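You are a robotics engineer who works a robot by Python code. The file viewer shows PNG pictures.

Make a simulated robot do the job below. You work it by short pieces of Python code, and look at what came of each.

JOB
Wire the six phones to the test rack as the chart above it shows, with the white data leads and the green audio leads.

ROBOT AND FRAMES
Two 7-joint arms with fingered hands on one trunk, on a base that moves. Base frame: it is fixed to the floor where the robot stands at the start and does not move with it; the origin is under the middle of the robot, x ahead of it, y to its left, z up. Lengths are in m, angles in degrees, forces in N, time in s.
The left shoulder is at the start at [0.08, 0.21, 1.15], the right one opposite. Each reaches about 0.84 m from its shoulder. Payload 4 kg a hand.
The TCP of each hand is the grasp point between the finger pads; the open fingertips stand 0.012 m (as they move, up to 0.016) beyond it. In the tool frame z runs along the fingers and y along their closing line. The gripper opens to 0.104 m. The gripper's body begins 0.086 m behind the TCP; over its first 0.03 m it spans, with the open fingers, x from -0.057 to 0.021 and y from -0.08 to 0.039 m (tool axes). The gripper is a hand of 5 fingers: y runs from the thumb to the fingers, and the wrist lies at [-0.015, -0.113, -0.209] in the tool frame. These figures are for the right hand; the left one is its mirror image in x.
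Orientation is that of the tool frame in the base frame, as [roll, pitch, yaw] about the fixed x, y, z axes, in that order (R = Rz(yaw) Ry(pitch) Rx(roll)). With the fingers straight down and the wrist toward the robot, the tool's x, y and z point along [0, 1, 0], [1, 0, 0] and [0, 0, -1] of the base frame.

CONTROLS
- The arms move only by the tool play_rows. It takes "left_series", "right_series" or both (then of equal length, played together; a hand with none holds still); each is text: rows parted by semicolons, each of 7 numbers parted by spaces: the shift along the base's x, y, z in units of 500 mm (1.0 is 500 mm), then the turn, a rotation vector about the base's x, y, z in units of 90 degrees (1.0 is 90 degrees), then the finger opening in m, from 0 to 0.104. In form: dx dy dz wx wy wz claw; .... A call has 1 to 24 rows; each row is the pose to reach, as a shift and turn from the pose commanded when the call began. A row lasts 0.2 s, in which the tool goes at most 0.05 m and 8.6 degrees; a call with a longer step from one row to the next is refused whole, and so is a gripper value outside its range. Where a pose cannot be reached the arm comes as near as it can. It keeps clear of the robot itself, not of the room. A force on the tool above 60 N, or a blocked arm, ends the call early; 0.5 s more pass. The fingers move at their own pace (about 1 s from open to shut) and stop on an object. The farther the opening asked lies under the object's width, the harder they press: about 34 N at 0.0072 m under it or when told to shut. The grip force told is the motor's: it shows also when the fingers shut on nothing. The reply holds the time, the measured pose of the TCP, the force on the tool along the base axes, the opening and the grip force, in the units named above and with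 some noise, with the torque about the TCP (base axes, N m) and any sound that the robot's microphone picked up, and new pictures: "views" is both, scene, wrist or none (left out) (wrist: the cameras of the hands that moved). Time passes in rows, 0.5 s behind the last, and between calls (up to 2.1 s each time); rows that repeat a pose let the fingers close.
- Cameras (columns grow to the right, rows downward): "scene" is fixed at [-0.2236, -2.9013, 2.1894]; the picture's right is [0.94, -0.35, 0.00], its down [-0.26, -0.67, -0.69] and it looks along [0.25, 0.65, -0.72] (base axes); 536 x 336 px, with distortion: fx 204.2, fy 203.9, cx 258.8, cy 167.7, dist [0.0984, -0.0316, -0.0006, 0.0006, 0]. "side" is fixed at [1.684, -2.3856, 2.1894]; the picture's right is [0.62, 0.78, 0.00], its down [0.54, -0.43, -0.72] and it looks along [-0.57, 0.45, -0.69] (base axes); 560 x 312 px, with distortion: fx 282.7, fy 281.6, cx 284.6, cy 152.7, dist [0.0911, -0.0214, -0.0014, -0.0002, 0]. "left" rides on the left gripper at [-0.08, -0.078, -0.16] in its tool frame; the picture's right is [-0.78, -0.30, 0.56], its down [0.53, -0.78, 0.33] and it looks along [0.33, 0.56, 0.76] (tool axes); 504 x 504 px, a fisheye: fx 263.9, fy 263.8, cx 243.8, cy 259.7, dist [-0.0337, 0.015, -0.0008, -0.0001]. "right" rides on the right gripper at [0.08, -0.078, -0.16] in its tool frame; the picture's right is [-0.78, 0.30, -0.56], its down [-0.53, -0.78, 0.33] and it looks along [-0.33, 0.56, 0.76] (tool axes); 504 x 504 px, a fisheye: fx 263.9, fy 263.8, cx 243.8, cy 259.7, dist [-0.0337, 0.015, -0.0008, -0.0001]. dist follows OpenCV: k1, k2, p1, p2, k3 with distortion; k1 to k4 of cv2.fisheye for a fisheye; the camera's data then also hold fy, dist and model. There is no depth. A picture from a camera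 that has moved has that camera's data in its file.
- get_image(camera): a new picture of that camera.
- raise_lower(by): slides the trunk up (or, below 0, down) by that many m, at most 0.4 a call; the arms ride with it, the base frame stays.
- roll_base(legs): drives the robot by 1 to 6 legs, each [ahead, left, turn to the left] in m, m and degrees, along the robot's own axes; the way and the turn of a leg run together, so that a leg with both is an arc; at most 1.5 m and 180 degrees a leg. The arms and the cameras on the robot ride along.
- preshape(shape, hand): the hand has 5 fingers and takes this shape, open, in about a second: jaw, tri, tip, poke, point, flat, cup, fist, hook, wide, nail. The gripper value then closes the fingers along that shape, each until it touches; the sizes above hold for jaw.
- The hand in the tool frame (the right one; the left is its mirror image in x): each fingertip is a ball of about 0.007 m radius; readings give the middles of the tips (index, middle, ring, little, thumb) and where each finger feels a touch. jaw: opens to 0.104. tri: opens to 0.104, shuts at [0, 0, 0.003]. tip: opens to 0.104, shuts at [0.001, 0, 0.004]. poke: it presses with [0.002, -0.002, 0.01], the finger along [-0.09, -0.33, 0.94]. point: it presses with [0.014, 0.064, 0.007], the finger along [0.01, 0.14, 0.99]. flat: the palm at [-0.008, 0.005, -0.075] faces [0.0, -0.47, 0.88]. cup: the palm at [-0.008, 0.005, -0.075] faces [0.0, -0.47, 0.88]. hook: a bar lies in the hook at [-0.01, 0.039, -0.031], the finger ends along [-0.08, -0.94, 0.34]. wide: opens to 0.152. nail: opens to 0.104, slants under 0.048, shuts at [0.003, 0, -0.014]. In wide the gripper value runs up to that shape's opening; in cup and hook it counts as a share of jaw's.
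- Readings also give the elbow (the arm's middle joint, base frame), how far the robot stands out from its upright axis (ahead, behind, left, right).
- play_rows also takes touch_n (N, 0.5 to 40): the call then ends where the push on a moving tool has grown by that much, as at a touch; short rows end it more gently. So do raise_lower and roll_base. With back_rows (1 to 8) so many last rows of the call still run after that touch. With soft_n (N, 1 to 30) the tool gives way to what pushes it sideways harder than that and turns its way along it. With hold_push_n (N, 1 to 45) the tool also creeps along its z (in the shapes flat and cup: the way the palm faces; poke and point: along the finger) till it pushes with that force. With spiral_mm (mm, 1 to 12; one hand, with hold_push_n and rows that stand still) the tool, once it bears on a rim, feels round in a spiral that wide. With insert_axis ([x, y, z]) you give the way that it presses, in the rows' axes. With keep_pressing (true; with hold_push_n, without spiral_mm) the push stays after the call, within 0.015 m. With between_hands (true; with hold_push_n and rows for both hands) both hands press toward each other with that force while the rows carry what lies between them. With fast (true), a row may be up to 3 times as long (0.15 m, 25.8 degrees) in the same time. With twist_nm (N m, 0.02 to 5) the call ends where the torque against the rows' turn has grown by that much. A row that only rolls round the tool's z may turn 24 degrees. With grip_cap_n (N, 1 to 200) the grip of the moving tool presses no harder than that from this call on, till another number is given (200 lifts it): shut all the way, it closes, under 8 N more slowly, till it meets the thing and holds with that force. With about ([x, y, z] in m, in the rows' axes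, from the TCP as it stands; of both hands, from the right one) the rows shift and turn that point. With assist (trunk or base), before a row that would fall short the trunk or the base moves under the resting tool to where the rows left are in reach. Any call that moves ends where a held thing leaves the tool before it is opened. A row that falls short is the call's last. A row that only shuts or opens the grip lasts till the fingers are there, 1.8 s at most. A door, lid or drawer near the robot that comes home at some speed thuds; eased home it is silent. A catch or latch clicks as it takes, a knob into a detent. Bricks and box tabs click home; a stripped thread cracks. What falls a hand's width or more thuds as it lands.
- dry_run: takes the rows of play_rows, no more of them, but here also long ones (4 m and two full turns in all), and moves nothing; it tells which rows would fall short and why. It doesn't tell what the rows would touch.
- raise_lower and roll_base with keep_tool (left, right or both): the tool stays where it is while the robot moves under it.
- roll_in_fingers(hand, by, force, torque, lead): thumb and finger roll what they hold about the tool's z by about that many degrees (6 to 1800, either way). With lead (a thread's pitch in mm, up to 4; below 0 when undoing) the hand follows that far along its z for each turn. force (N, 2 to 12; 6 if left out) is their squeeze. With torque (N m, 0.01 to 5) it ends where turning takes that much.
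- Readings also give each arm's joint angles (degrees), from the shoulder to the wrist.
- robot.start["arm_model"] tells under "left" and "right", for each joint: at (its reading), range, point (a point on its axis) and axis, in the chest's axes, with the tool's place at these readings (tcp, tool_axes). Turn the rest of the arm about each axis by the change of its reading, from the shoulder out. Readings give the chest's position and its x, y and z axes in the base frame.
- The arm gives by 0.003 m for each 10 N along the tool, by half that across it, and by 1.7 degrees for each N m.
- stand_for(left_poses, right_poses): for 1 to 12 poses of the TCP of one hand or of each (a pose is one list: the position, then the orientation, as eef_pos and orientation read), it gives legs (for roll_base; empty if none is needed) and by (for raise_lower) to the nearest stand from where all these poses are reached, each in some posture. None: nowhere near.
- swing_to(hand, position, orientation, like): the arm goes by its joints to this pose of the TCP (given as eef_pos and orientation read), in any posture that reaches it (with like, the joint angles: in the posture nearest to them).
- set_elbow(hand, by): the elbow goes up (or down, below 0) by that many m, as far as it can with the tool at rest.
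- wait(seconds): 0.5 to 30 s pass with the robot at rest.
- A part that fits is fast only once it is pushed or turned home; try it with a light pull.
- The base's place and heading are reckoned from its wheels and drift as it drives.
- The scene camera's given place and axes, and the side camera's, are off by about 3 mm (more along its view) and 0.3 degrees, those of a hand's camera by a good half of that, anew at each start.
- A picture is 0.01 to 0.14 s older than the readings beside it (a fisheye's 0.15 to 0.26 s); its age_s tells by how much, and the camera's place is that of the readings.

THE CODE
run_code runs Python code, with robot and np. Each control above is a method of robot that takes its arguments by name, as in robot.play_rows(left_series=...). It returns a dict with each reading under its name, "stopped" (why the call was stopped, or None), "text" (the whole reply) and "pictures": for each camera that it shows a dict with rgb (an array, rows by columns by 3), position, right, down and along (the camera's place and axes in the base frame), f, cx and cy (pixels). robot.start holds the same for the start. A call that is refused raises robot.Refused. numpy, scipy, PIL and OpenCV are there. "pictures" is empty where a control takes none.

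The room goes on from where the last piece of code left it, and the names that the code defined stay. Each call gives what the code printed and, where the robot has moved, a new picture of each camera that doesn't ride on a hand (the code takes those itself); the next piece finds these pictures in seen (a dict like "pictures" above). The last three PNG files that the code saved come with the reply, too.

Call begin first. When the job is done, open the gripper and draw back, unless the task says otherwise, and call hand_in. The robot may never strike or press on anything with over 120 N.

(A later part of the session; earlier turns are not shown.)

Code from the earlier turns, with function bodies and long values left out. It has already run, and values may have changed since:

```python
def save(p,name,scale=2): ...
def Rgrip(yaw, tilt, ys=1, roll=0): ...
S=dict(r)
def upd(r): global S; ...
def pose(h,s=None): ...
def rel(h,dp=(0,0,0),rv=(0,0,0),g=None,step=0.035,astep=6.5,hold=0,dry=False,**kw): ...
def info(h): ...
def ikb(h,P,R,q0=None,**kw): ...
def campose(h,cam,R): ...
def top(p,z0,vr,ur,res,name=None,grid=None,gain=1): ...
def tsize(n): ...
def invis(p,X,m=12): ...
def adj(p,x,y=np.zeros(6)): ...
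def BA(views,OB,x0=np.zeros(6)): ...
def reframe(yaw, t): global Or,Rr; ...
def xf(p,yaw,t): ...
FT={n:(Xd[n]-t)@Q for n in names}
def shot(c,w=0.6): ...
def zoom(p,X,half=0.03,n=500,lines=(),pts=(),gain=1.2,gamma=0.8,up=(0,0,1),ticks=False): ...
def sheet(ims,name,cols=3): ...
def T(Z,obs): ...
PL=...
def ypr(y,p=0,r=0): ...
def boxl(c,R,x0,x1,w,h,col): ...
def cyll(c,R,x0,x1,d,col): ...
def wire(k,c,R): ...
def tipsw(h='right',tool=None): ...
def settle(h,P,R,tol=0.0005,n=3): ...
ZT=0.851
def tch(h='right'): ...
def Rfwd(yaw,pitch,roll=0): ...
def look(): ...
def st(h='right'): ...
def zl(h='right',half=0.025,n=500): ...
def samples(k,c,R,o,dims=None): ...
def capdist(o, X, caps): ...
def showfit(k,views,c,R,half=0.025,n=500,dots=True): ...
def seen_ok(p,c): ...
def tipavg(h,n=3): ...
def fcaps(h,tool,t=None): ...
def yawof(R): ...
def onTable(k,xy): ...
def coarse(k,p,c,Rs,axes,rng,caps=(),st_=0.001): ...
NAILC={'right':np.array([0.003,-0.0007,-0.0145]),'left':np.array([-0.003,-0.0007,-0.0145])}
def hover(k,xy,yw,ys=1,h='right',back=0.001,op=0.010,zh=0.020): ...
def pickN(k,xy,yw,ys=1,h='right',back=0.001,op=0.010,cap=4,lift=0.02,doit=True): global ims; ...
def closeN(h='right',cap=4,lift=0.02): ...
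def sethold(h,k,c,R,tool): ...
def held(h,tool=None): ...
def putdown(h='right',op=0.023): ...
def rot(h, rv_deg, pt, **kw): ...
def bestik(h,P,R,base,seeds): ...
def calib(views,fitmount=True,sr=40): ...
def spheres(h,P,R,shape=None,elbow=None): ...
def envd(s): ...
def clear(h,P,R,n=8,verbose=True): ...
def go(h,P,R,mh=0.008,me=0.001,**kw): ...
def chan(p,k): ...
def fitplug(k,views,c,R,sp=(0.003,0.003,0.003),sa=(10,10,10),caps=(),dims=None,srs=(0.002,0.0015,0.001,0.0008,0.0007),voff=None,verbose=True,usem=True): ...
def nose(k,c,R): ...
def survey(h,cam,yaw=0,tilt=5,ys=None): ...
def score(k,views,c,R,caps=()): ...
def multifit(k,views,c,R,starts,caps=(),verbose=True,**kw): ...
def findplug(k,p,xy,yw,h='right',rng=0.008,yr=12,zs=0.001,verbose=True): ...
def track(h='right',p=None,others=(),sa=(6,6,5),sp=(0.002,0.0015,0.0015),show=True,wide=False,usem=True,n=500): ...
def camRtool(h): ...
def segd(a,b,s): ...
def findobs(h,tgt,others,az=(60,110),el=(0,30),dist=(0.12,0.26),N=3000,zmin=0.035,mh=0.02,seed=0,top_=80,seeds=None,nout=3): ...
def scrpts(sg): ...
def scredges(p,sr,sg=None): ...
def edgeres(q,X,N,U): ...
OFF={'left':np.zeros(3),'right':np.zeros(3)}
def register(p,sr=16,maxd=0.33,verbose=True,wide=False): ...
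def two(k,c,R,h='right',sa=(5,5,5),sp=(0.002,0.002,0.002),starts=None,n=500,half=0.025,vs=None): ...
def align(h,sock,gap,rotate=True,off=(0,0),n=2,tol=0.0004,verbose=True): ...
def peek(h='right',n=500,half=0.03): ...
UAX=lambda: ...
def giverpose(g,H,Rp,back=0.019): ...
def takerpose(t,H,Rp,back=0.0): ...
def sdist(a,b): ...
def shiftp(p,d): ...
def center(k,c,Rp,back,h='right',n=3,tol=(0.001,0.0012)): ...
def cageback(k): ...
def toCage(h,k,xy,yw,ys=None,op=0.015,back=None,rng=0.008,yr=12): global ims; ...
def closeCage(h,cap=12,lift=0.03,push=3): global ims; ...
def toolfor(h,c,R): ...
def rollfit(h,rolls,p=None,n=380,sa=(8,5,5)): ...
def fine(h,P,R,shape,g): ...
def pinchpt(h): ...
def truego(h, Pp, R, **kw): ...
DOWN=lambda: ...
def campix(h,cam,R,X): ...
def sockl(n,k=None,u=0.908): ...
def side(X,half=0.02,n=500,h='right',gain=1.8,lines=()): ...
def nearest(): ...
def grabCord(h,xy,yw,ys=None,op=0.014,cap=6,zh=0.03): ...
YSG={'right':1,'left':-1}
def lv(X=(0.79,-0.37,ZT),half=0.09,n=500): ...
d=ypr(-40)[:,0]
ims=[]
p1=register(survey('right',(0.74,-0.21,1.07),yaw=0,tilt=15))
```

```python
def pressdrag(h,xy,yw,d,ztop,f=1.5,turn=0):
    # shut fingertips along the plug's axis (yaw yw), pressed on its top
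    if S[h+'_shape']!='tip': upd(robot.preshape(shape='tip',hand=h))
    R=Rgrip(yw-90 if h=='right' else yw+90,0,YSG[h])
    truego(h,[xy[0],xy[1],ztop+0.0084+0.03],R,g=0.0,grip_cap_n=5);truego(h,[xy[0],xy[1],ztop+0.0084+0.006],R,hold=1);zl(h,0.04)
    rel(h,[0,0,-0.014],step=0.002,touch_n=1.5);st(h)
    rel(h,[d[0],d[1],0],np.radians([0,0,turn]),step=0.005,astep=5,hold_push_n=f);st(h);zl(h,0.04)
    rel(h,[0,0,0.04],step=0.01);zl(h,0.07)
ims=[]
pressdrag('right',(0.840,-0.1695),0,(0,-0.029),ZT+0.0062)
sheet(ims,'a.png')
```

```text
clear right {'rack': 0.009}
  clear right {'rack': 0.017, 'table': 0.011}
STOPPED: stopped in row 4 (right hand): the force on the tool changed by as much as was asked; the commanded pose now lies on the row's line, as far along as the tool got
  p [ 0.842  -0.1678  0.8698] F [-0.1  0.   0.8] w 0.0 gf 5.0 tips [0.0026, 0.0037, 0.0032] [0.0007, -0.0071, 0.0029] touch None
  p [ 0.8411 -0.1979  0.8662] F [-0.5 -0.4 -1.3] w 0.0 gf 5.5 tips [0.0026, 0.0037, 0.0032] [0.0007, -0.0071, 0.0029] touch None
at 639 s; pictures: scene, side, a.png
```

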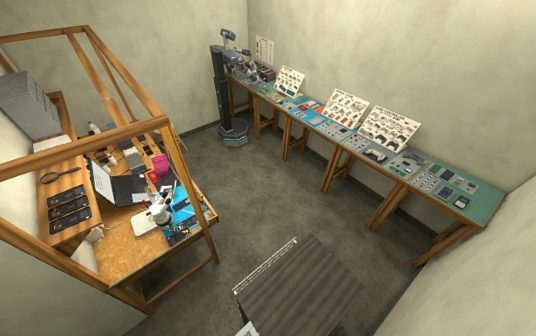

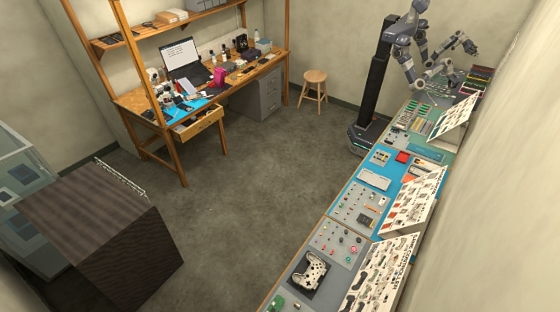

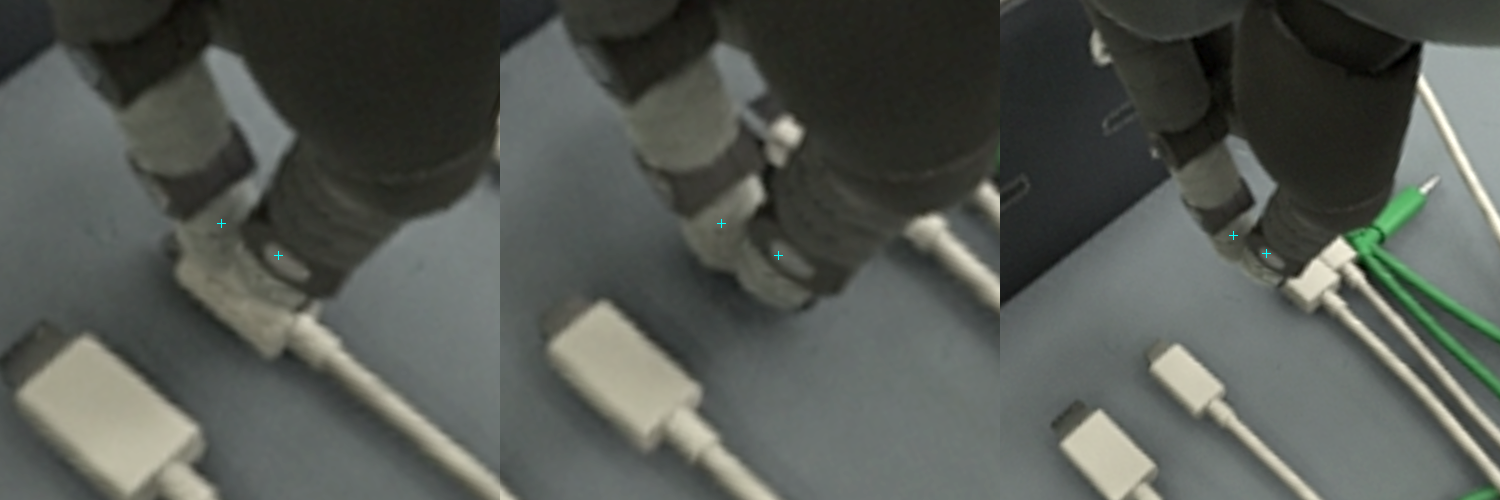

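```python
def descend(h,dmax,touch=2.5,step=0.002):
    z0=pose(h)[0][2]
    for i in range(4):
        left=dmax-(z0-pose(h)[0][2])
        if left<0.0007: break
        with contextlib.redirect_stdout(io.StringIO()): r=rel(h,[0,0,-left],step=step,touch_n=touch)
        if tch(h) or not r['stopped']: break
    return r
import contextlib,io
def pressdrag(h,xy,yw,d,ztop,f=2,turn=0):
    if S[h+'_shape']!='tip': upd(robot.preshape(shape='tip',hand=h))
    R=Rgrip(yw-90 if h=='right' else yw+90,0,YSG[h])
    truego(h,[xy[0],xy[1],ztop+0.0084+0.03],R,g=0.0,grip_cap_n=5);truego(h,[xy[0],xy[1],ztop+0.0084+0.006],R,hold=1);zl(h,0.04)
    descend(h,0.014);rel(h,hold=2,hold_push_n=f);st(h)
    rel(h,[d[0],d[1],0],np.radians([0,0,turn]),step=0.005,astep=5,hold_push_n=f);st(h);zl(h,0.04)
    rel(h,[0,0,0.04],step=0.01);zl(h,0.07)
ims=[]
pressdrag('right',(0.838,-0.1695),0,(0,-0.029),ZT+0.0062)
sheet(ims,'a.png')
```

```text
clear right {'table': 0.011}
  p [ 0.8386 -0.1671  0.868 ] F [-0.   0.2  1.5] w 0.0 gf 5.5 tips [0.0025, 0.003, 0.0048] [-0.0011, -0.008, 0.0039] touch None
  p [ 0.8384 -0.1976  0.8642] F [ 0.3 -0.2 -0.2] w 0.0 gf 4.4 tips [0.0018, 0.0025, 0.0039] [-0.001, -0.0089, 0.0037] touch None
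at 651 s; pictures: scene, side, a.png
```

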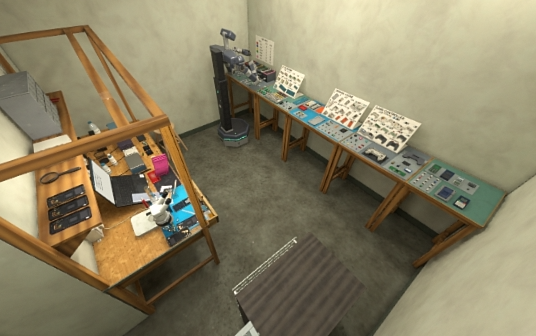

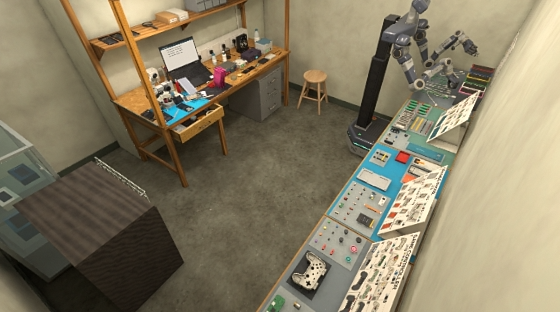

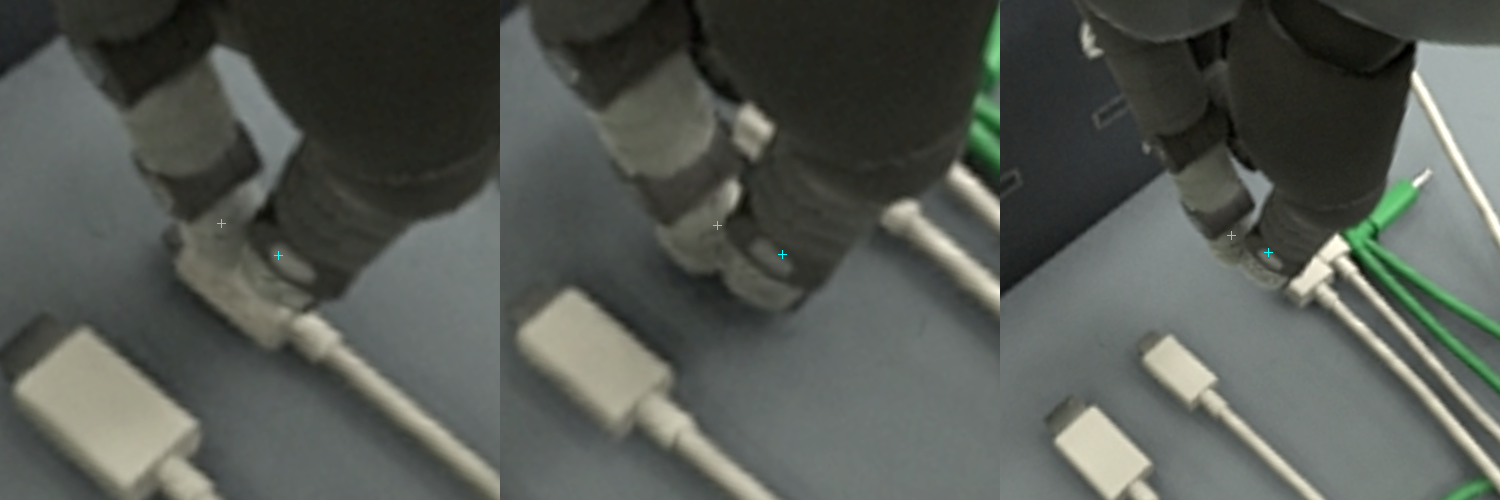

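```python
def sweep(h,xy,d,yw,turn=0,zh=0.03,ys=None):
    # shut fingertips (their row along yaw yw) come down at xy and slide by d just over the table
    if S[h+'_shape']!='tip': upd(robot.preshape(shape='tip',hand=h))
    R=Rgrip(yw-90 if h=='right' else yw+90,0,ys or YSG[h])
    truego(h,[xy[0],xy[1],ZT+0.0084+zh],R,g=0.0,grip_cap_n=5);truego(h,[xy[0],xy[1],ZT+0.0084+0.011],R,hold=1);zl(h,0.04)
    with contextlib.redirect_stdout(io.StringIO()):
        rel(h,[0,0,-0.006],step=0.003);rel(h,[0,0,-0.009],step=0.002,touch_n=2.5)
    st(h)
    rel(h,[d[0],d[1],0],np.radians([0,0,turn]),step=0.005,astep=5,hold_push_n=1);st(h);zl(h,0.04)
    rel(h,[-d[0]*0.1,-d[1]*0.1,0.04],step=0.01);zl(h,0.07)
ims=[]
sweep('right',(0.838,-0.154),(0,-0.034),0)
sheet(ims,'a.png')
```

```text
clear right {'table': 0.01}
  p [ 0.8404 -0.1514  0.8623] F [-0.9  0.8 -0.1] w 0.0 gf 5.1 tips [0.0019, 0.0031, 0.004] [-0.001, -0.0089, 0.0037] touch None
  p [ 0.8399 -0.186   0.8629] F [0.3 1.1 2.4] w 0.0 gf 5.0 tips [0.0017, 0.0039, 0.0041] [-0.0012, -0.0066, 0.0029] touch None
at 663 s; pictures: scene, side, a.png
```

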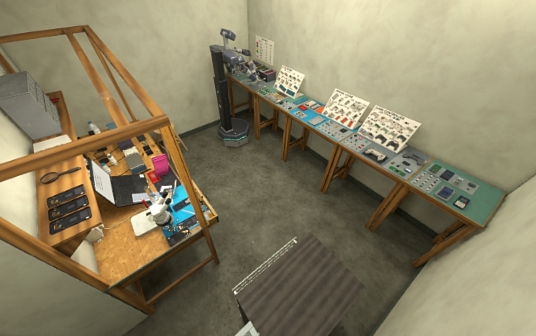

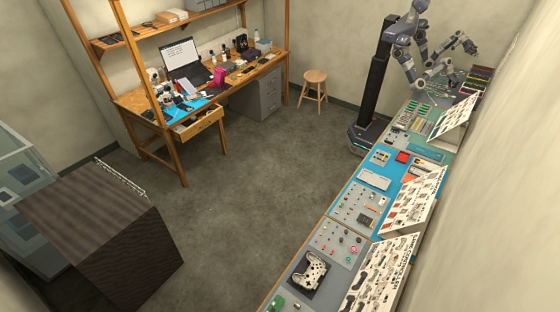

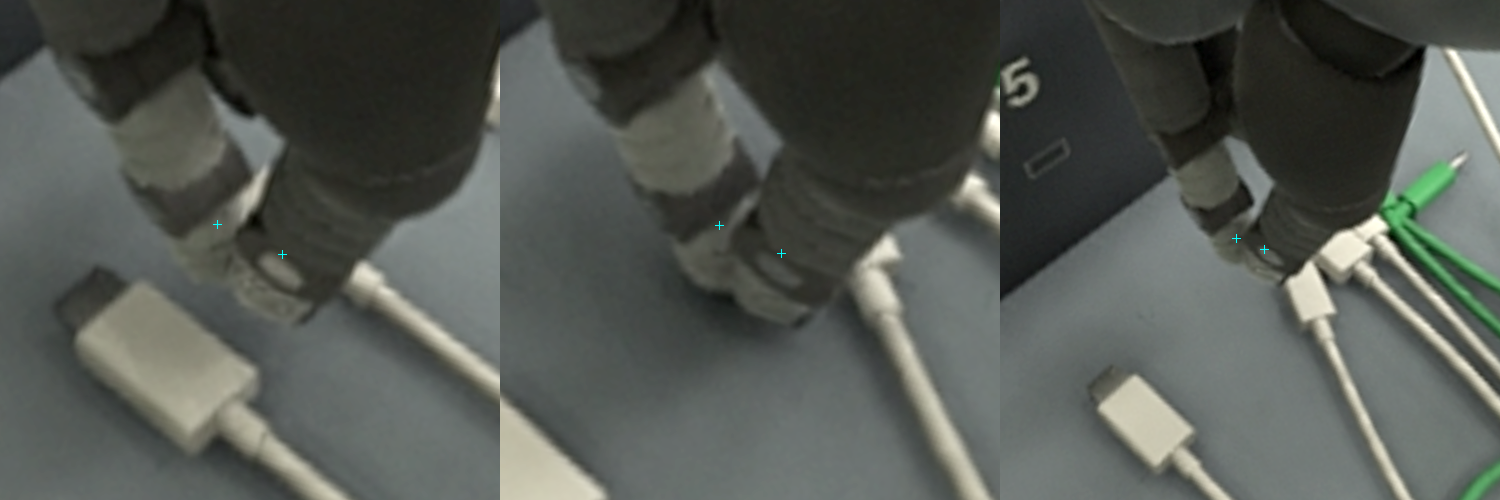

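```python
BACK={'A':0.006,'C':0.006,'J':0.006}
def locate(k,xy,yw,h='right',rng=0.008,yr=12,hgt=0.16,move=True):
    global ims
    if move:
        R=Rgrip(np.clip(yw,-60,60),25,YSG[h]);Pp=np.array([xy[0],xy[1],ZT+0.075])+ypr(np.clip(yw,-60,60))@[0.02,0,0]
        Pp[0]=min(Pp[0],0.86);truego(h,Pp,R)
    p=register(shot(h),verbose=False);c,Rp=findplug(k,p,xy,yw,h,rng=rng,yr=yr,zs=0.0005);ims+=showfit(k,[p],c,Rp);locate.p=p;print('  reg',p['ok'],OFF[h]);return c,Rp
def around(h,k,c,yw,tilt=50,back=None,op=0.010):
    back=BACK[k] if back is None else back;R=Rgrip(yw,tilt,YSG[h]);Pp=np.array([c[0],c[1],ZT+0.0077])-ypr(yw)[:,0]*back
    if S[h+'_shape']!='nail': upd(robot.preshape(shape='nail',hand=h))
    truego(h,Pp+[0,0,0.035],R,g=PL[k]['W']+op);truego(h,Pp+[0,0,0.012],R,hold=1)
    for i in range(2):
        p=register(shot(h,0.5),verbose=False);P,Rt=p['tool'];e=Pp+[0,0,0.012]-(P+Rt@NAILC[h]);print('  hover err',(e*1e3).round(1),p['ok'])
        if np.abs(e[:2]).max()<0.0012: break
        rel(h,[e[0]*0.8,e[1]*0.8,0],hold=1)
    with contextlib.redirect_stdout(io.StringIO()):
        rel(h,[0,0,-0.006],step=0.003);rel(h,[0,0,-0.012],step=0.002,touch_n=2.5)
    rel(h,hold=2,hold_push_n=2,insert_axis=DOWN());st(h)
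    p=register(shot(h,0.5),verbose=False);P,Rt=p['tool'];Rp=ypr(yw);sethold(h,k,c,Rp,p['tool']);tp=tipsw(h,p['tool'])
    print('  tips rel plug mm',((tp-c)@Rp*1e3).round(1).tolist(),p['ok']);ims.append(zoom(p,c,0.03,500,lines=wire(k,c,Rp),pts=tp,gain=1.5));return p
ims=[]
c,Rp=locate('A',(0.839,-0.1355),0)
p=around('right','A',c,yawof(Rp))
sheet(ims,'a.png')
```

```text
clear right {'rack': 0.015}
fit A c [ 0.8385 -0.1357  0.8548] ypr [1.9 3.1 2. ] score 23.6 inl 106 / 125
  reg True [ 0.0001 -0.0013  0.0003]
  clear right {'table': 0.01}
  hover err [-0.3  1.8  0.1] True
  hover err [-0.2 -0.6  1.4] True
  p [ 0.8454 -0.1335  0.8505] F [0.2 0.1 1.4] w 0.0267 gf 0.1 tips [0.0019, 0.0203, -0.0139] [0.0023, -0.021, -0.0147] touch [[0.0059, 0.0161, -0.0076], None, None, None, [0.0068, -0.0149, -0.0077]]
  tips rel plug mm [[-5.6, 20.3, 3.1], [-6.9, -20.3, 3.9]] True
at 675 s; pictures: scene, side, a.png
```

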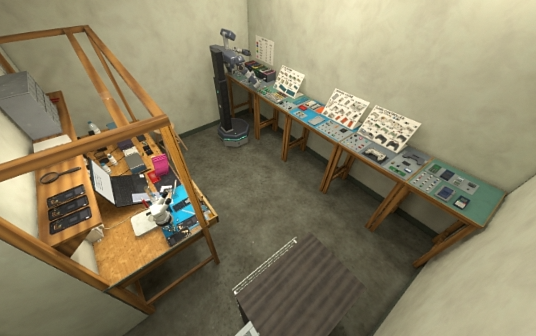

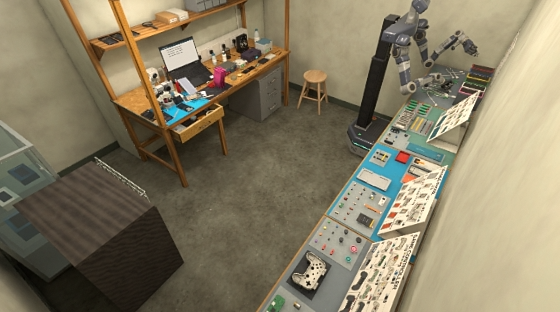

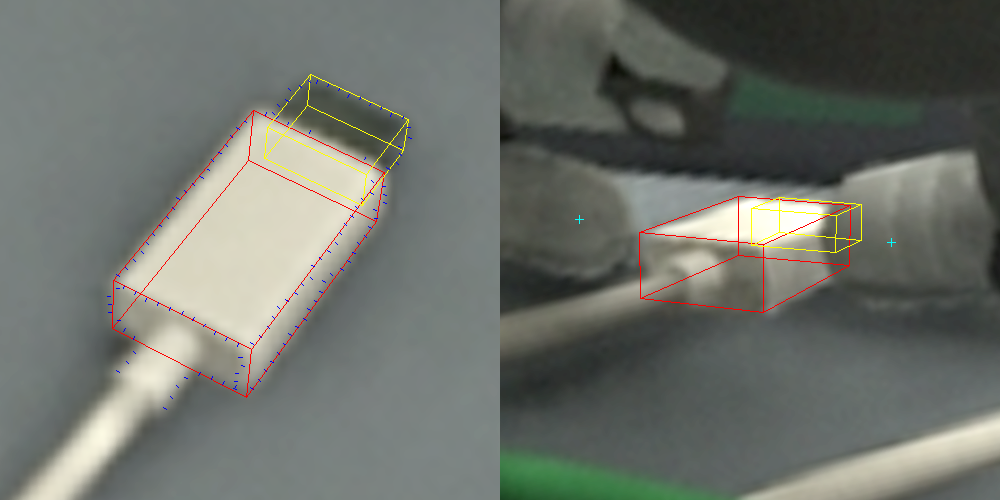

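```python
def shut(h,cap=30,lift=0.025):
    rel(h,g=0,hold=4,hold_push_n=2,insert_axis=DOWN(),grip_cap_n=5);st(h);zl(h)
    rel(h,hold=3,grip_cap_n=cap);st(h);zl(h)
    rel(h,[0,0,lift],step=0.006,hold=1);st(h);return zl(h)
ims=[];p=shut('right');sheet(ims,'a.png')
```

```text
p [ 0.845  -0.1326  0.8513] F [0.1 0.4 2.3] w 0.0111 gf 2.7 tips [0.0033, 0.0123, -0.0127] [0.003, -0.0152, -0.015] touch [[0.0032, 0.0078, -0.0122], None, None, None, [0.0036, -0.0107, -0.0115]]
  p [ 0.8458 -0.1327  0.8526] F [-0.1 -0.4  2.5] w 0.0092 gf 30.6 tips [0.0033, 0.0123, -0.0127] [0.003, -0.0139, -0.0146] touch [[0.0, 0.0071, -0.0082], None, None, None, [0.0017, -0.009, -0.0085]]
  p [ 0.8466 -0.1335  0.8763] F [-0.5 -1.  -0.1] w 0.0074 gf 13.2 tips [0.0026, 0.0099, -0.0132] [0.0034, -0.0128, -0.0159] touch [[0.0051, 0.0074, -0.0067], None, None, None, [0.0074, -0.0091, -0.008]]
at 681 s; pictures: scene, side, a.png
```

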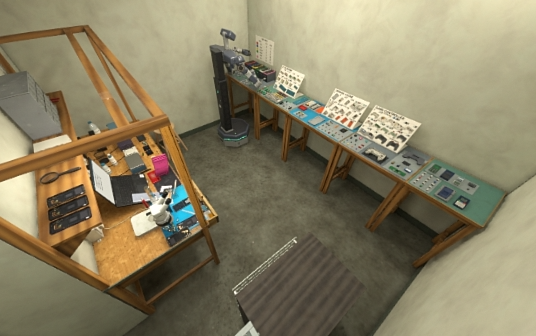

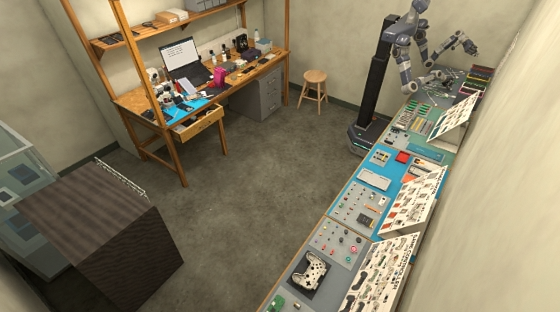

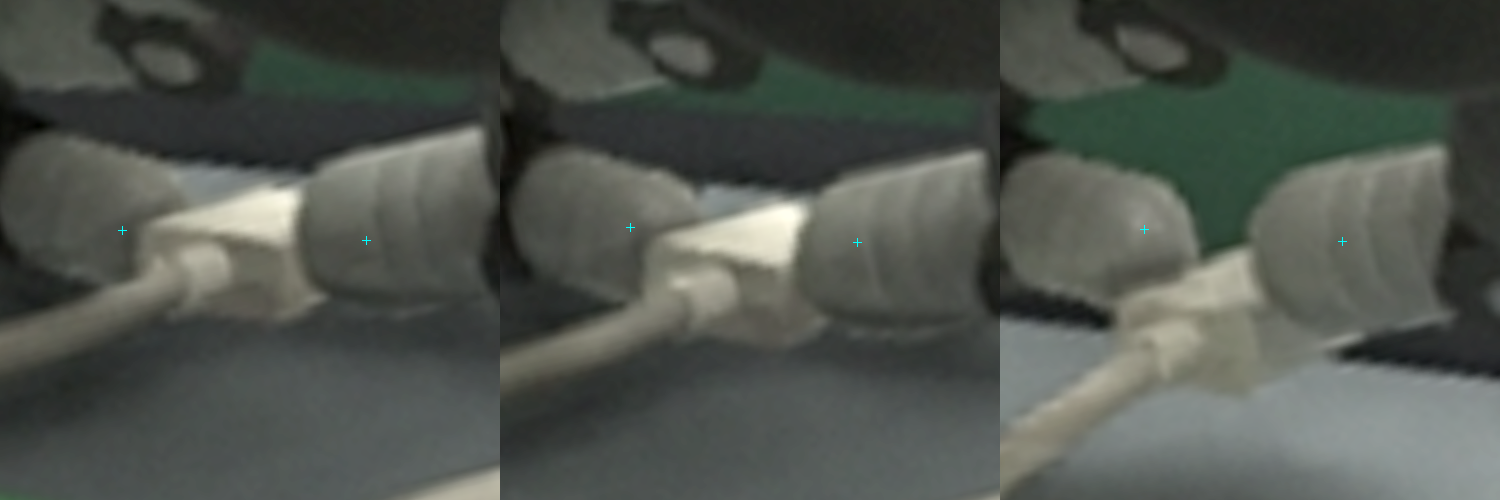

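```python
ims=[]
rel('right',[0.0,-0.01,0.018],step=0.006,grip_cap_n=10,hold=1);st()
def obspose(sock,dv=0.137,du=-0.058,dz=0.027,yw=-15,tl=98):
    R=Rgrip(yw,tl,-1);cam=FT[sock]+[du,dv,dz];return campose('left',cam,R),R
Pl,Rl=obspose('5',dv=0.155,du=-0.07)
go('left',Pl+[0,0.04,0.04],Rl);go('left',Pl,Rl,hold=1);info('left');st()
c,R=held('right');c=c+[0,0,-0.002]
c,R=two('A',c,R,starts=[((0,0,0),(0,0,0)),((0,0,-0.001),(0,-10,0)),((0,0,-0.001),(0,-20,0)),((0.002,0,0),(0,-15,0))]);vs=two.vs
ims+= [zoom(q,c,0.025,500,gain=1.6) for q in vs]
sheet(ims,'a.png',2);print([q['ok'] for q in vs],OFF)
```

```text
p [ 0.8468 -0.1426  0.8934] F [-0.4 -0.2  0.1] w 0.0061 gf 4.6 tips [0.0042, 0.0092, -0.0135] [0.0036, -0.0138, -0.0149] touch [[0.0066, 0.006, -0.0052], None, None, None, [0.0067, -0.0097, -0.0067]]
left p [ 0.9603 -0.1204  1.0249] z [ 0.954 -0.267  0.136] y [-0.269 -0.963  0.001] q [9.4, 20.6, -3.2, 83.9, 89.5, -57.3, -171.8] elb [0.5  0.02 0.92] F [ 0.2 -1.3  0.2] w 0.0276 gf 0.1
  p [ 0.8468 -0.143   0.8934] F [ 0.2 -0.2 -0.2] w 0.0062 gf 5.2 tips [0.0022, 0.0093, -0.0124] [0.0036, -0.0138, -0.0149] touch [[0.0055, 0.0059, -0.0062], None, None, None, [0.0073, -0.0098, -0.0068]]
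fit A c [ 0.8403 -0.1432  0.8928] ypr [ -0.3 -10.6   2.3] score 23.1 inl 65 / 90
   nose [ 0.8622 -0.1433  0.8969] in tool [ 4.3  2.9 -3.8]
[True, True] {'left': array([ 0.0005,  0.0002, -0.001 ]), 'right': array([-0.0006, -0.0023,  0.0003])}
at 686 s; pictures: scene, side, a.png
```

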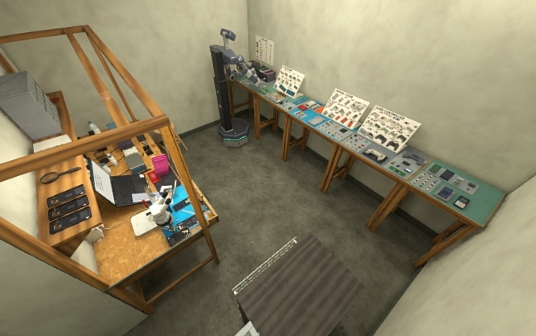

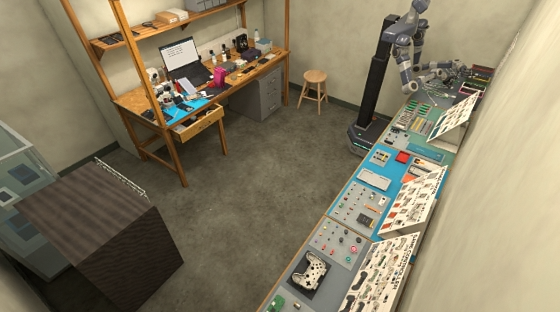

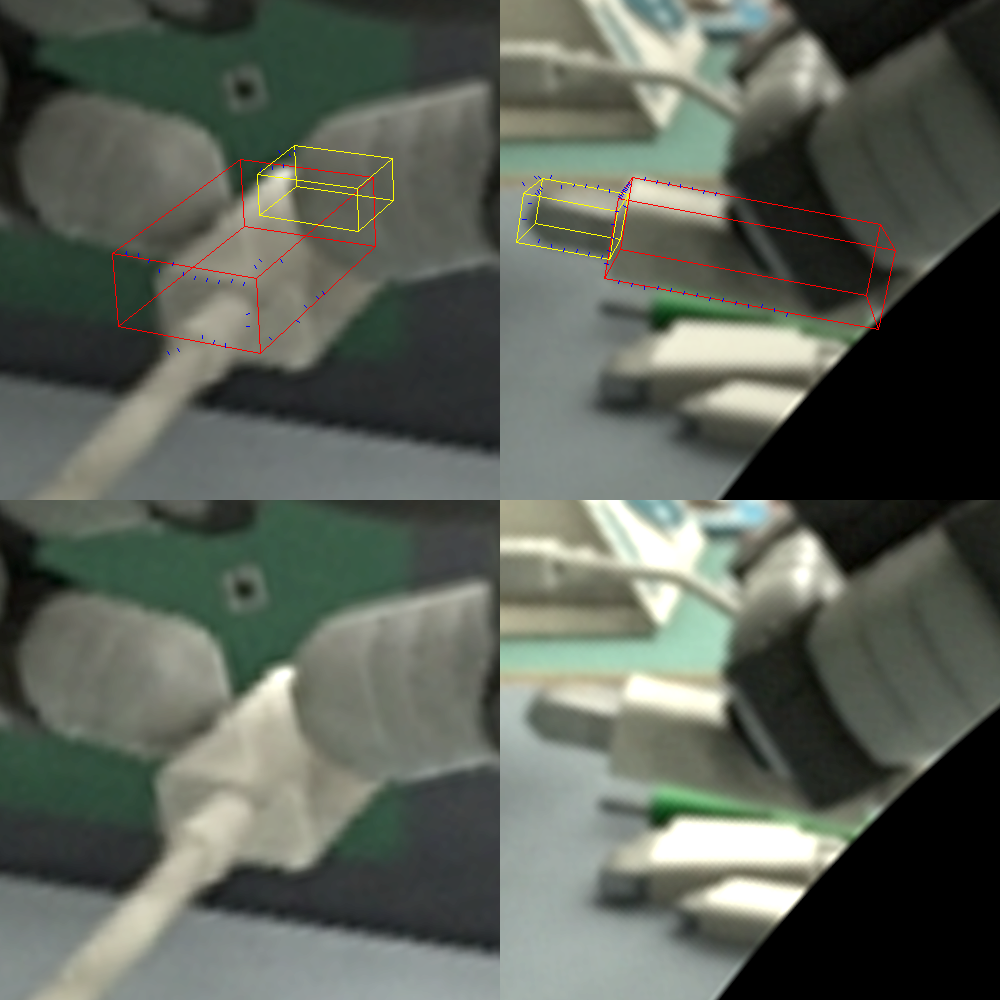

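```python
ims=[];P,Rt=vs[0]['tool'];tp=np.array([tch('right')[0],tch('right')[4]])@Rt.T+P;print(tp)
c0=c.copy();c0[1]=tp[:,1].mean()
starts=[((0,0,0),(y_,0,r_)) for y_ in (-6,0,6) for r_ in (-10,0,10,20)]
c,R=two('A',c0,ypr(0,-11,0),starts=starts,vs=vs,sp=(0.002,0.001,0.002))
ims+= [zoom(q,c,0.025,500,gain=1.6) for q in vs]
sheet(ims,'a.png',2)
```

```text
[[ 0.838  -0.1402  0.8924]
 [ 0.8368 -0.1573  0.8932]]
fit A c [ 0.8411 -0.1475  0.892 ] ypr [  0.4 -12.4  23.3] score 31.6 inl 62 / 106
   nose [ 0.8628 -0.1474  0.8968] in tool [ 4.6 -1.5 -2.8]
at 686 s; pictures: a.png
```

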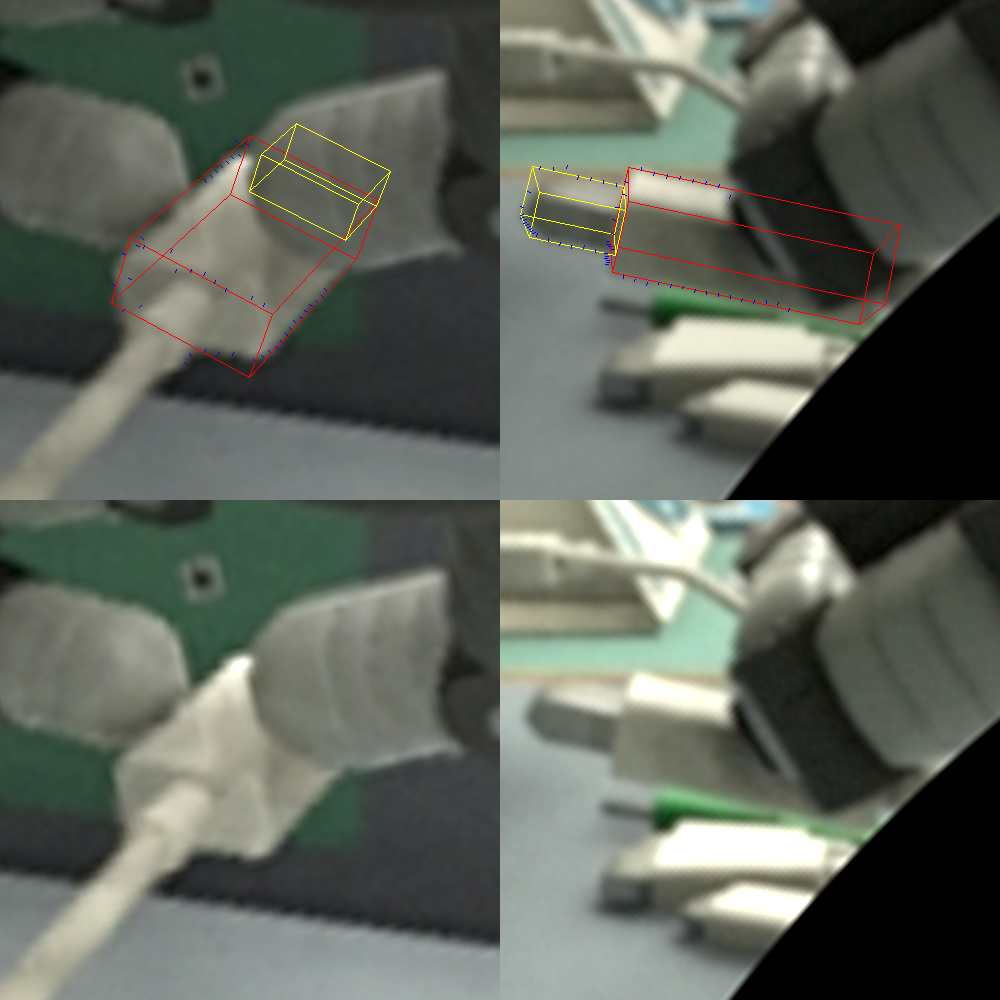

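```python
ims=[]
P,R=pose('left');go('left',P+[0,0.10,0.03],R)
cA,RA=findplug('A',locate.p,(0.808,-0.066),0,'right');ims+=showfit('A',[locate.p],cA,RA)
Pp=np.array([cA[0]+0.0275,cA[1],ZT+0.0077]);Rt=Rgrip(0,50,1)
truego('right',Pp+[0,0,0.03],Rt,step=0.012,hold=1);st()
truego('right',Pp+[0,0,0.016],Rt,step=0.007,hold=1);p=register(zl());e=Pp+[0,0,0.016]-(p['tool'][0]+p['tool'][1]@NAILC['right']);print(e)
side(Pp+[0,0,0.005],half=0.03)
sheet(ims,'a.png')
```

```text
STOPPED: stopped in row 3 (right hand): the held thing left the tool; the commanded pose is now the measured one
fit A c [ 0.8074 -0.0653  0.8547] ypr [1.2 3.5 0.4] score 20.8 inl 100 / 120
STOPPED: stopped in row 1 (right hand): the held thing left the tool; the commanded pose is now the measured one
  p [ 0.8466 -0.1431  0.8936] F [-0.2 -0.7 -0.3] w 0.0 gf 9.7 tips [0.009, 0.0026, -0.0142] [0.0018, -0.006, -0.0158] touch None
  clear right {'table': 0.014}
reg right 4 0 dTCP mm [ 0.1 -0.6 -0.2] drot [0.01 0.01 0.02] med 0.16
[-0.0005 -0.0022 -0.0004]
at 693 s; pictures: scene, side, a.png
```

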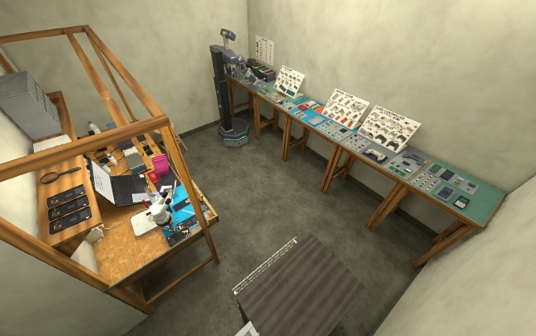

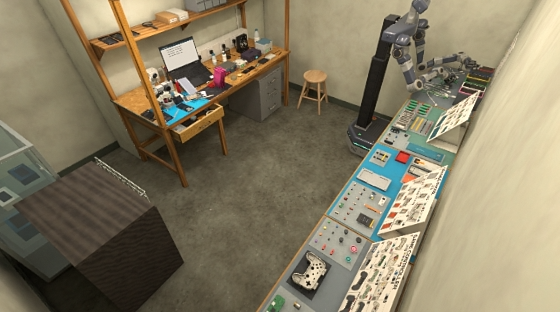

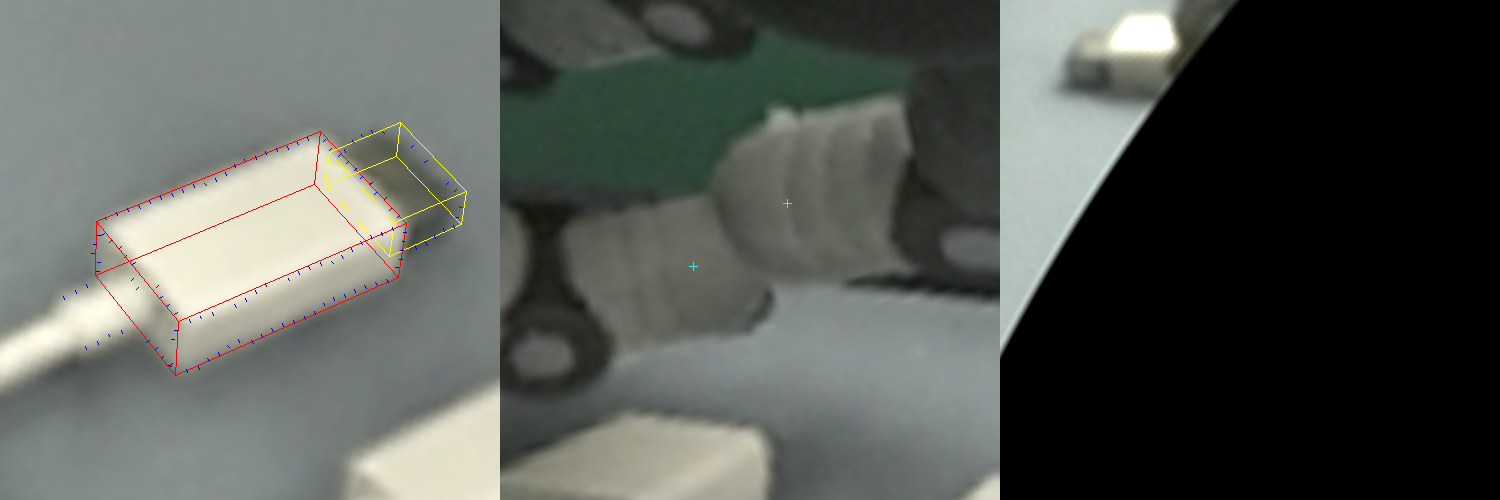

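```python
rel('right',[-0.02,0,0.06],g=0.02)
go('left',np.array([0.898,0.10,1.12]),Rgrip(0,70,-1))
p1=register(survey('right',(0.72,-0.21,1.07),yaw=0,tilt=15))
top(p1,ZT+0.005,(-0.32,0.0),(0.66,0.92),0.0003,'a.png',0.02,gain=1.2)
def chk(h,Pp,R,q0=None,shape='nail'):
    P=np.array(Pp)-R@NAILC[h];q,e,m,pts=ikb(h,P,R,q0);s=spheres(h,P,R,shape,elbow=pts[3]);print(h,'e',round(e,4),'m',round(m,1),q.round(),'elb',pts[3].round(2),{k:round(float(v),3) for k,v in envd(s).items() if v<0.04});return s,q
def sd(a,b): return (np.linalg.norm(a[:,None,:3]-b[None,:,:3],axis=2)-a[:,None,3]-b[None,:,3]).min()
for yw in (-90,-60):
  H=np.array([0.78,-0.16,0.90]);a,qa=chk('right',H,Rgrip(yw,-35,1))
  for g in (15,30):
    b,qb=chk('left',H-ypr(yw)[:,0]*0.04+[0,0,0.015],Rgrip(yw,g,1));print(yw,g,sd(a,b))
for yw in (0,-30): chk('left',[0.78,-0.136,0.858],Rgrip(yw,0,1),qb)
```

```text
reg right 4 16 dTCP mm [-0.2 -2.4  1.8] drot [-0.01 -0.02 -0.01] med 0.24
right e 0.0 m 40.7 [ 25.  14. -59. 106.  13. -64.  50.] elb [ 0.46 -0.45  0.91] {'table': 0.039}
left e 0.0 m 28.7 [ -1.   9. -12. 117.   4. -86.  21.] elb [0.44 0.01 0.91] {}
-90 15 -0.0054144264722182575
left e 0.0 m 30.9 [  5.   4.  -8. 116.  22. -79.  18.] elb [0.42 0.01 0.91] {}
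-90 30 0.02420950761407501
right e 0.0 m 51.6 [ 31.  32. -64.  93.  55. -63.  17.] elb [ 0.53 -0.51  0.95] {'table': 0.039}
left e 0.0 m 19.8 [-15.   8. -17. 119. -24. -95.  59.] elb [0.44 0.01 0.91] {}
-60 15 -0.0054144264722182645
left e 0.0 m 23.4 [ -1.  -4. -23. 124. -17. -76.  62.] elb [0.38 0.02 0.91] {}
-60 30 0.024209507614074935
left e 0.0 m 16.9 [-72.  52.  71.  73. -86. -98.  94.] elb [ 0.46 -0.22  1.02] {'table': -0.002}
left e 0.0 m 7.8 [ -55.   25.   23.   88.  -49. -107.   78.] elb [ 0.47 -0.09  0.93] {'table': -0.002}
at 698 s; pictures: scene, side, a.png
```

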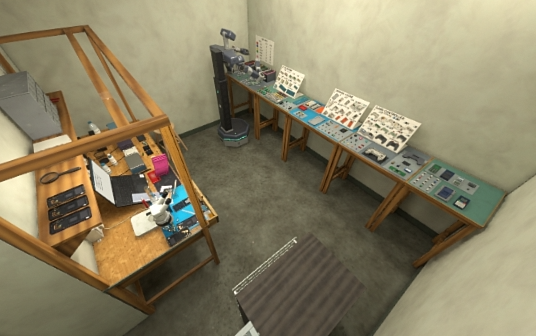

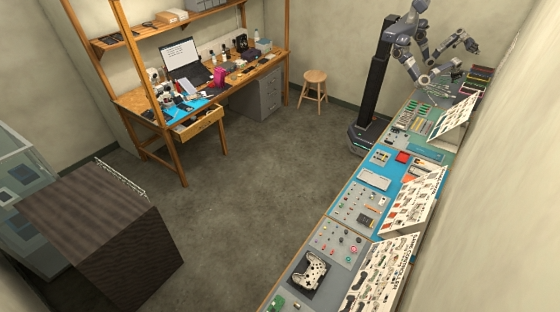

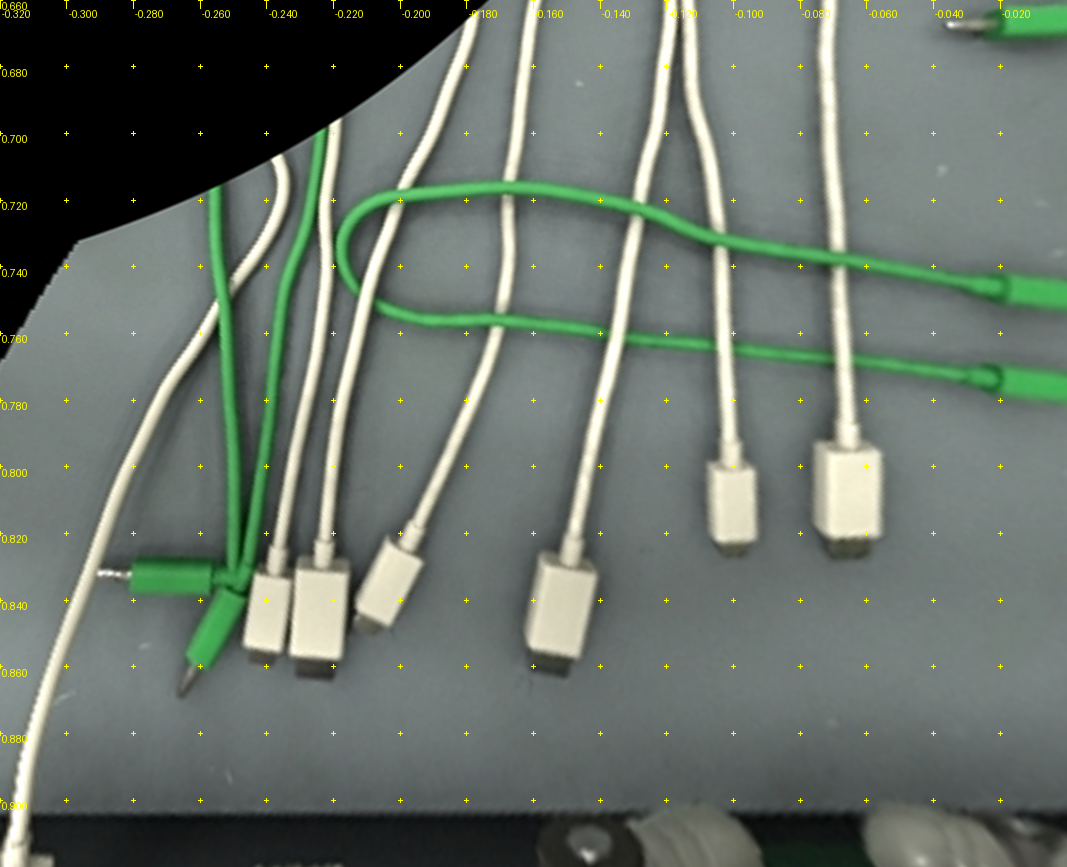

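```python
for yw in (0,-20,-45):
  H=np.array([0.80,-0.15,0.90]);a,qa=chk('right',H,Rgrip(yw,-33,1))
  for g in (35,45,55):
    b,qb=chk('left',H-ypr(yw)[:,0]*0.035+[0,0,-0.005],Rgrip(yw,g,-1));print('   ',yw,g,round(sd(a,b),3))
chk('left',[0.779,-0.139,0.858],Rgrip(-11,0,-1));
```

```text
right e 0.0 m 24.7 [ -1.  64. -60.  37.  99. -90. -49.] elb [ 0.67 -0.43  1.07] {'rack': -0.006, 'table': 0.039}
left e 0.0 m 32.8 [ 15.   4. -25. 114.  32. -78. -85.] elb [0.42 0.02 0.91] {'table': 0.035}
    0 35 0.016
left e 0.0 m 29.9 [ 11.  -4. -21. 117.  31. -67. -95.] elb [0.38 0.01 0.91] {'table': 0.035}
    0 45 0.016
left e 0.0 m 29.2 [   6.  -12.  -15.  118.   34.  -55. -107.] elb [0.34 0.01 0.92] {'table': 0.035}
    0 55 0.016
right e 0.0 m 37.5 [ 12.  55. -61.  58.  92. -77. -28.] elb [ 0.64 -0.48  1.03] {'rack': 0.005, 'table': 0.039}
left e 0.0 m 26.2 [  34.   15.  -40.  106.   52.  -89. -101.] elb [0.46 0.05 0.91] {'table': 0.035}
    -20 35 0.016
left e 0.0 m 30.3 [  25.    5.  -25.  109.   51.  -85. -115.] elb [0.42 0.02 0.91] {'table': 0.035}
    -20 45 0.016
left e 0.0 m 36.7 [  17.   -2.  -14.  110.   55.  -78. -129.] elb [0.39 0.01 0.91] {'table': 0.035}
    -20 55 0.016
right e 0.0 m 49.7 [ 22.  44. -62.  79.  72. -65.   0.] elb [ 0.59 -0.51  0.98] {'rack': 0.015, 'table': 0.039}
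left e 0.0 m 30.7 [  49.   43.  -70.   90.   87.  -84. -116.] elb [0.54 0.17 0.98] {'table': 0.035}
    -45 35 0.016
left e 0.0 m 28.6 [  52.   32.  -64.   92.   82.  -86. -127.] elb [0.5  0.14 0.95] {'table': 0.035}
    -45 45 0.016
left e 0.0 m 25.1 [  52.   22.  -53.   93.   79.  -90. -140.] elb [0.47 0.1  0.92] {'table': 0.035}
    -45 55 0.016
left e 0.0 m 28.2 [ 34.  43. -63.  81.  73. -87. -67.] elb [0.58 0.13 0.98] {'table': -0.002}
at 698 s; pictures: none, as the robot has not moved
```

```python
ims=[]
truego('right',[0.79,-0.29,0.96],Rgrip(-30,-30,1),g=0.028);info('right')
def rv_(X,half=0.05,n=500,h='right'):
    q=shot(h,0.5);ims.append(zoom(q,X,half,n,gain=1.4));return q
P,R=pose('left');upd(robot.preshape(shape='nail',hand='left'))
truego('left',[0.779,-0.10,1.0],Rgrip(-11,10,-1),g=0.012);info('left')
grabCord('left',(0.779,-0.139),-11,op=0.012);zl('left',0.04)
rel('left',[0,0,0.02],step=0.007);st('left');rv_([0.81,-0.145,0.87])
sheet(ims,'a.png')
```

```text
right p [ 0.7882 -0.2855  0.9447] z [-0.433  0.252 -0.865] y [0.501 0.865 0.002] q [36.9, 51.6, -57.6, 80.5, 87.1, -89.0, -19.8] elb [ 0.58 -0.57  1.01] F [ 0.6 -0.1 -0.6] w 0.0277 gf 0.1
left p [ 0.7822 -0.1019  0.9863] z [ 0.172 -0.032 -0.985] y [-0.194 -0.981 -0.002] q [36.1, 50.4, -47.6, 97.8, 77.1, -101.6, -59.5] elb [0.59 0.15 1.01] F [ 0.5 -0.4 -0.1] w 0.0126 gf 0.0
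  clear left {'table': 0.007}
STOPPED: stopped in row 8 (left hand): the force on the tool changed by as much as was asked; the commanded pose now lies on the row's line, as far along as the tool got
  p [ 0.7797 -0.1402  0.8438] F [-1.4  0.2  1.7] w 0.0121 gf 0.1 tips [-0.0032, 0.0129, -0.0136] [-0.003, -0.014, -0.0151] touch [[-0.0059, 0.015, -0.0075], None, None, None, None]
  p [ 0.7801 -0.14    0.8443] F [-0.3 -1.   2.7] w 0.0 gf 5.7 tips [-0.004, 0.0046, -0.0148] [-0.0033, -0.008, -0.0155] touch [[-0.0069, 0.0081, -0.0068], None, None, None, None]
  p [ 0.7801 -0.139   0.8681] F [ 0.7 -0.1 -0.5] w 0.0 gf 6.4 tips [-0.004, 0.0046, -0.0148] [-0.0033, -0.008, -0.0155] touch None
at 713 s; pictures: scene, side, a.png
```

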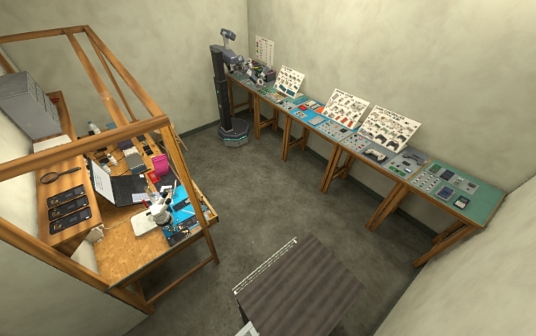

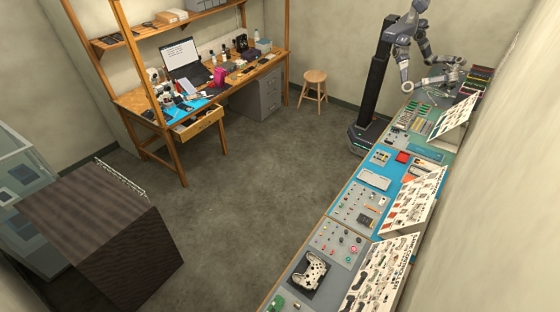

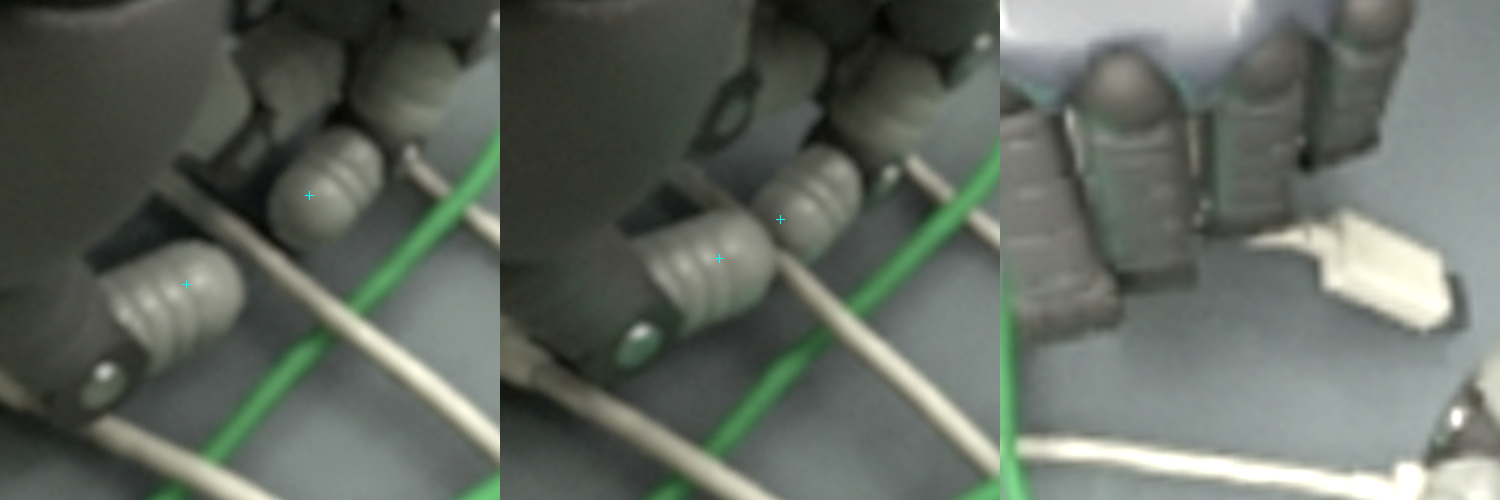

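```python
ims=[]
truego('left',[0.765,-0.135,0.905],Rgrip(-30,45,-1),step=0.008,astep=4,hold=2);info('left')
for i in range(2): q=rv_([0.795,-0.15,0.895],0.06)
q2=rv_([0.795,-0.15,0.895],0.06,h='left')
sheet(ims,'a.png');save(q,'r.png')
```

```text
left p [ 0.7754 -0.1433  0.8978] z [ 0.609 -0.357 -0.708] y [-0.499 -0.866  0.007] q [55.7, 17.6, -60.3, 105.5, 65.9, -84.7, -115.7] elb [0.45 0.09 0.92] F [-0.4 -0.2  0.1] w 0.0 gf 6.0
at 718 s; pictures: scene, side, a.png, r.png
```

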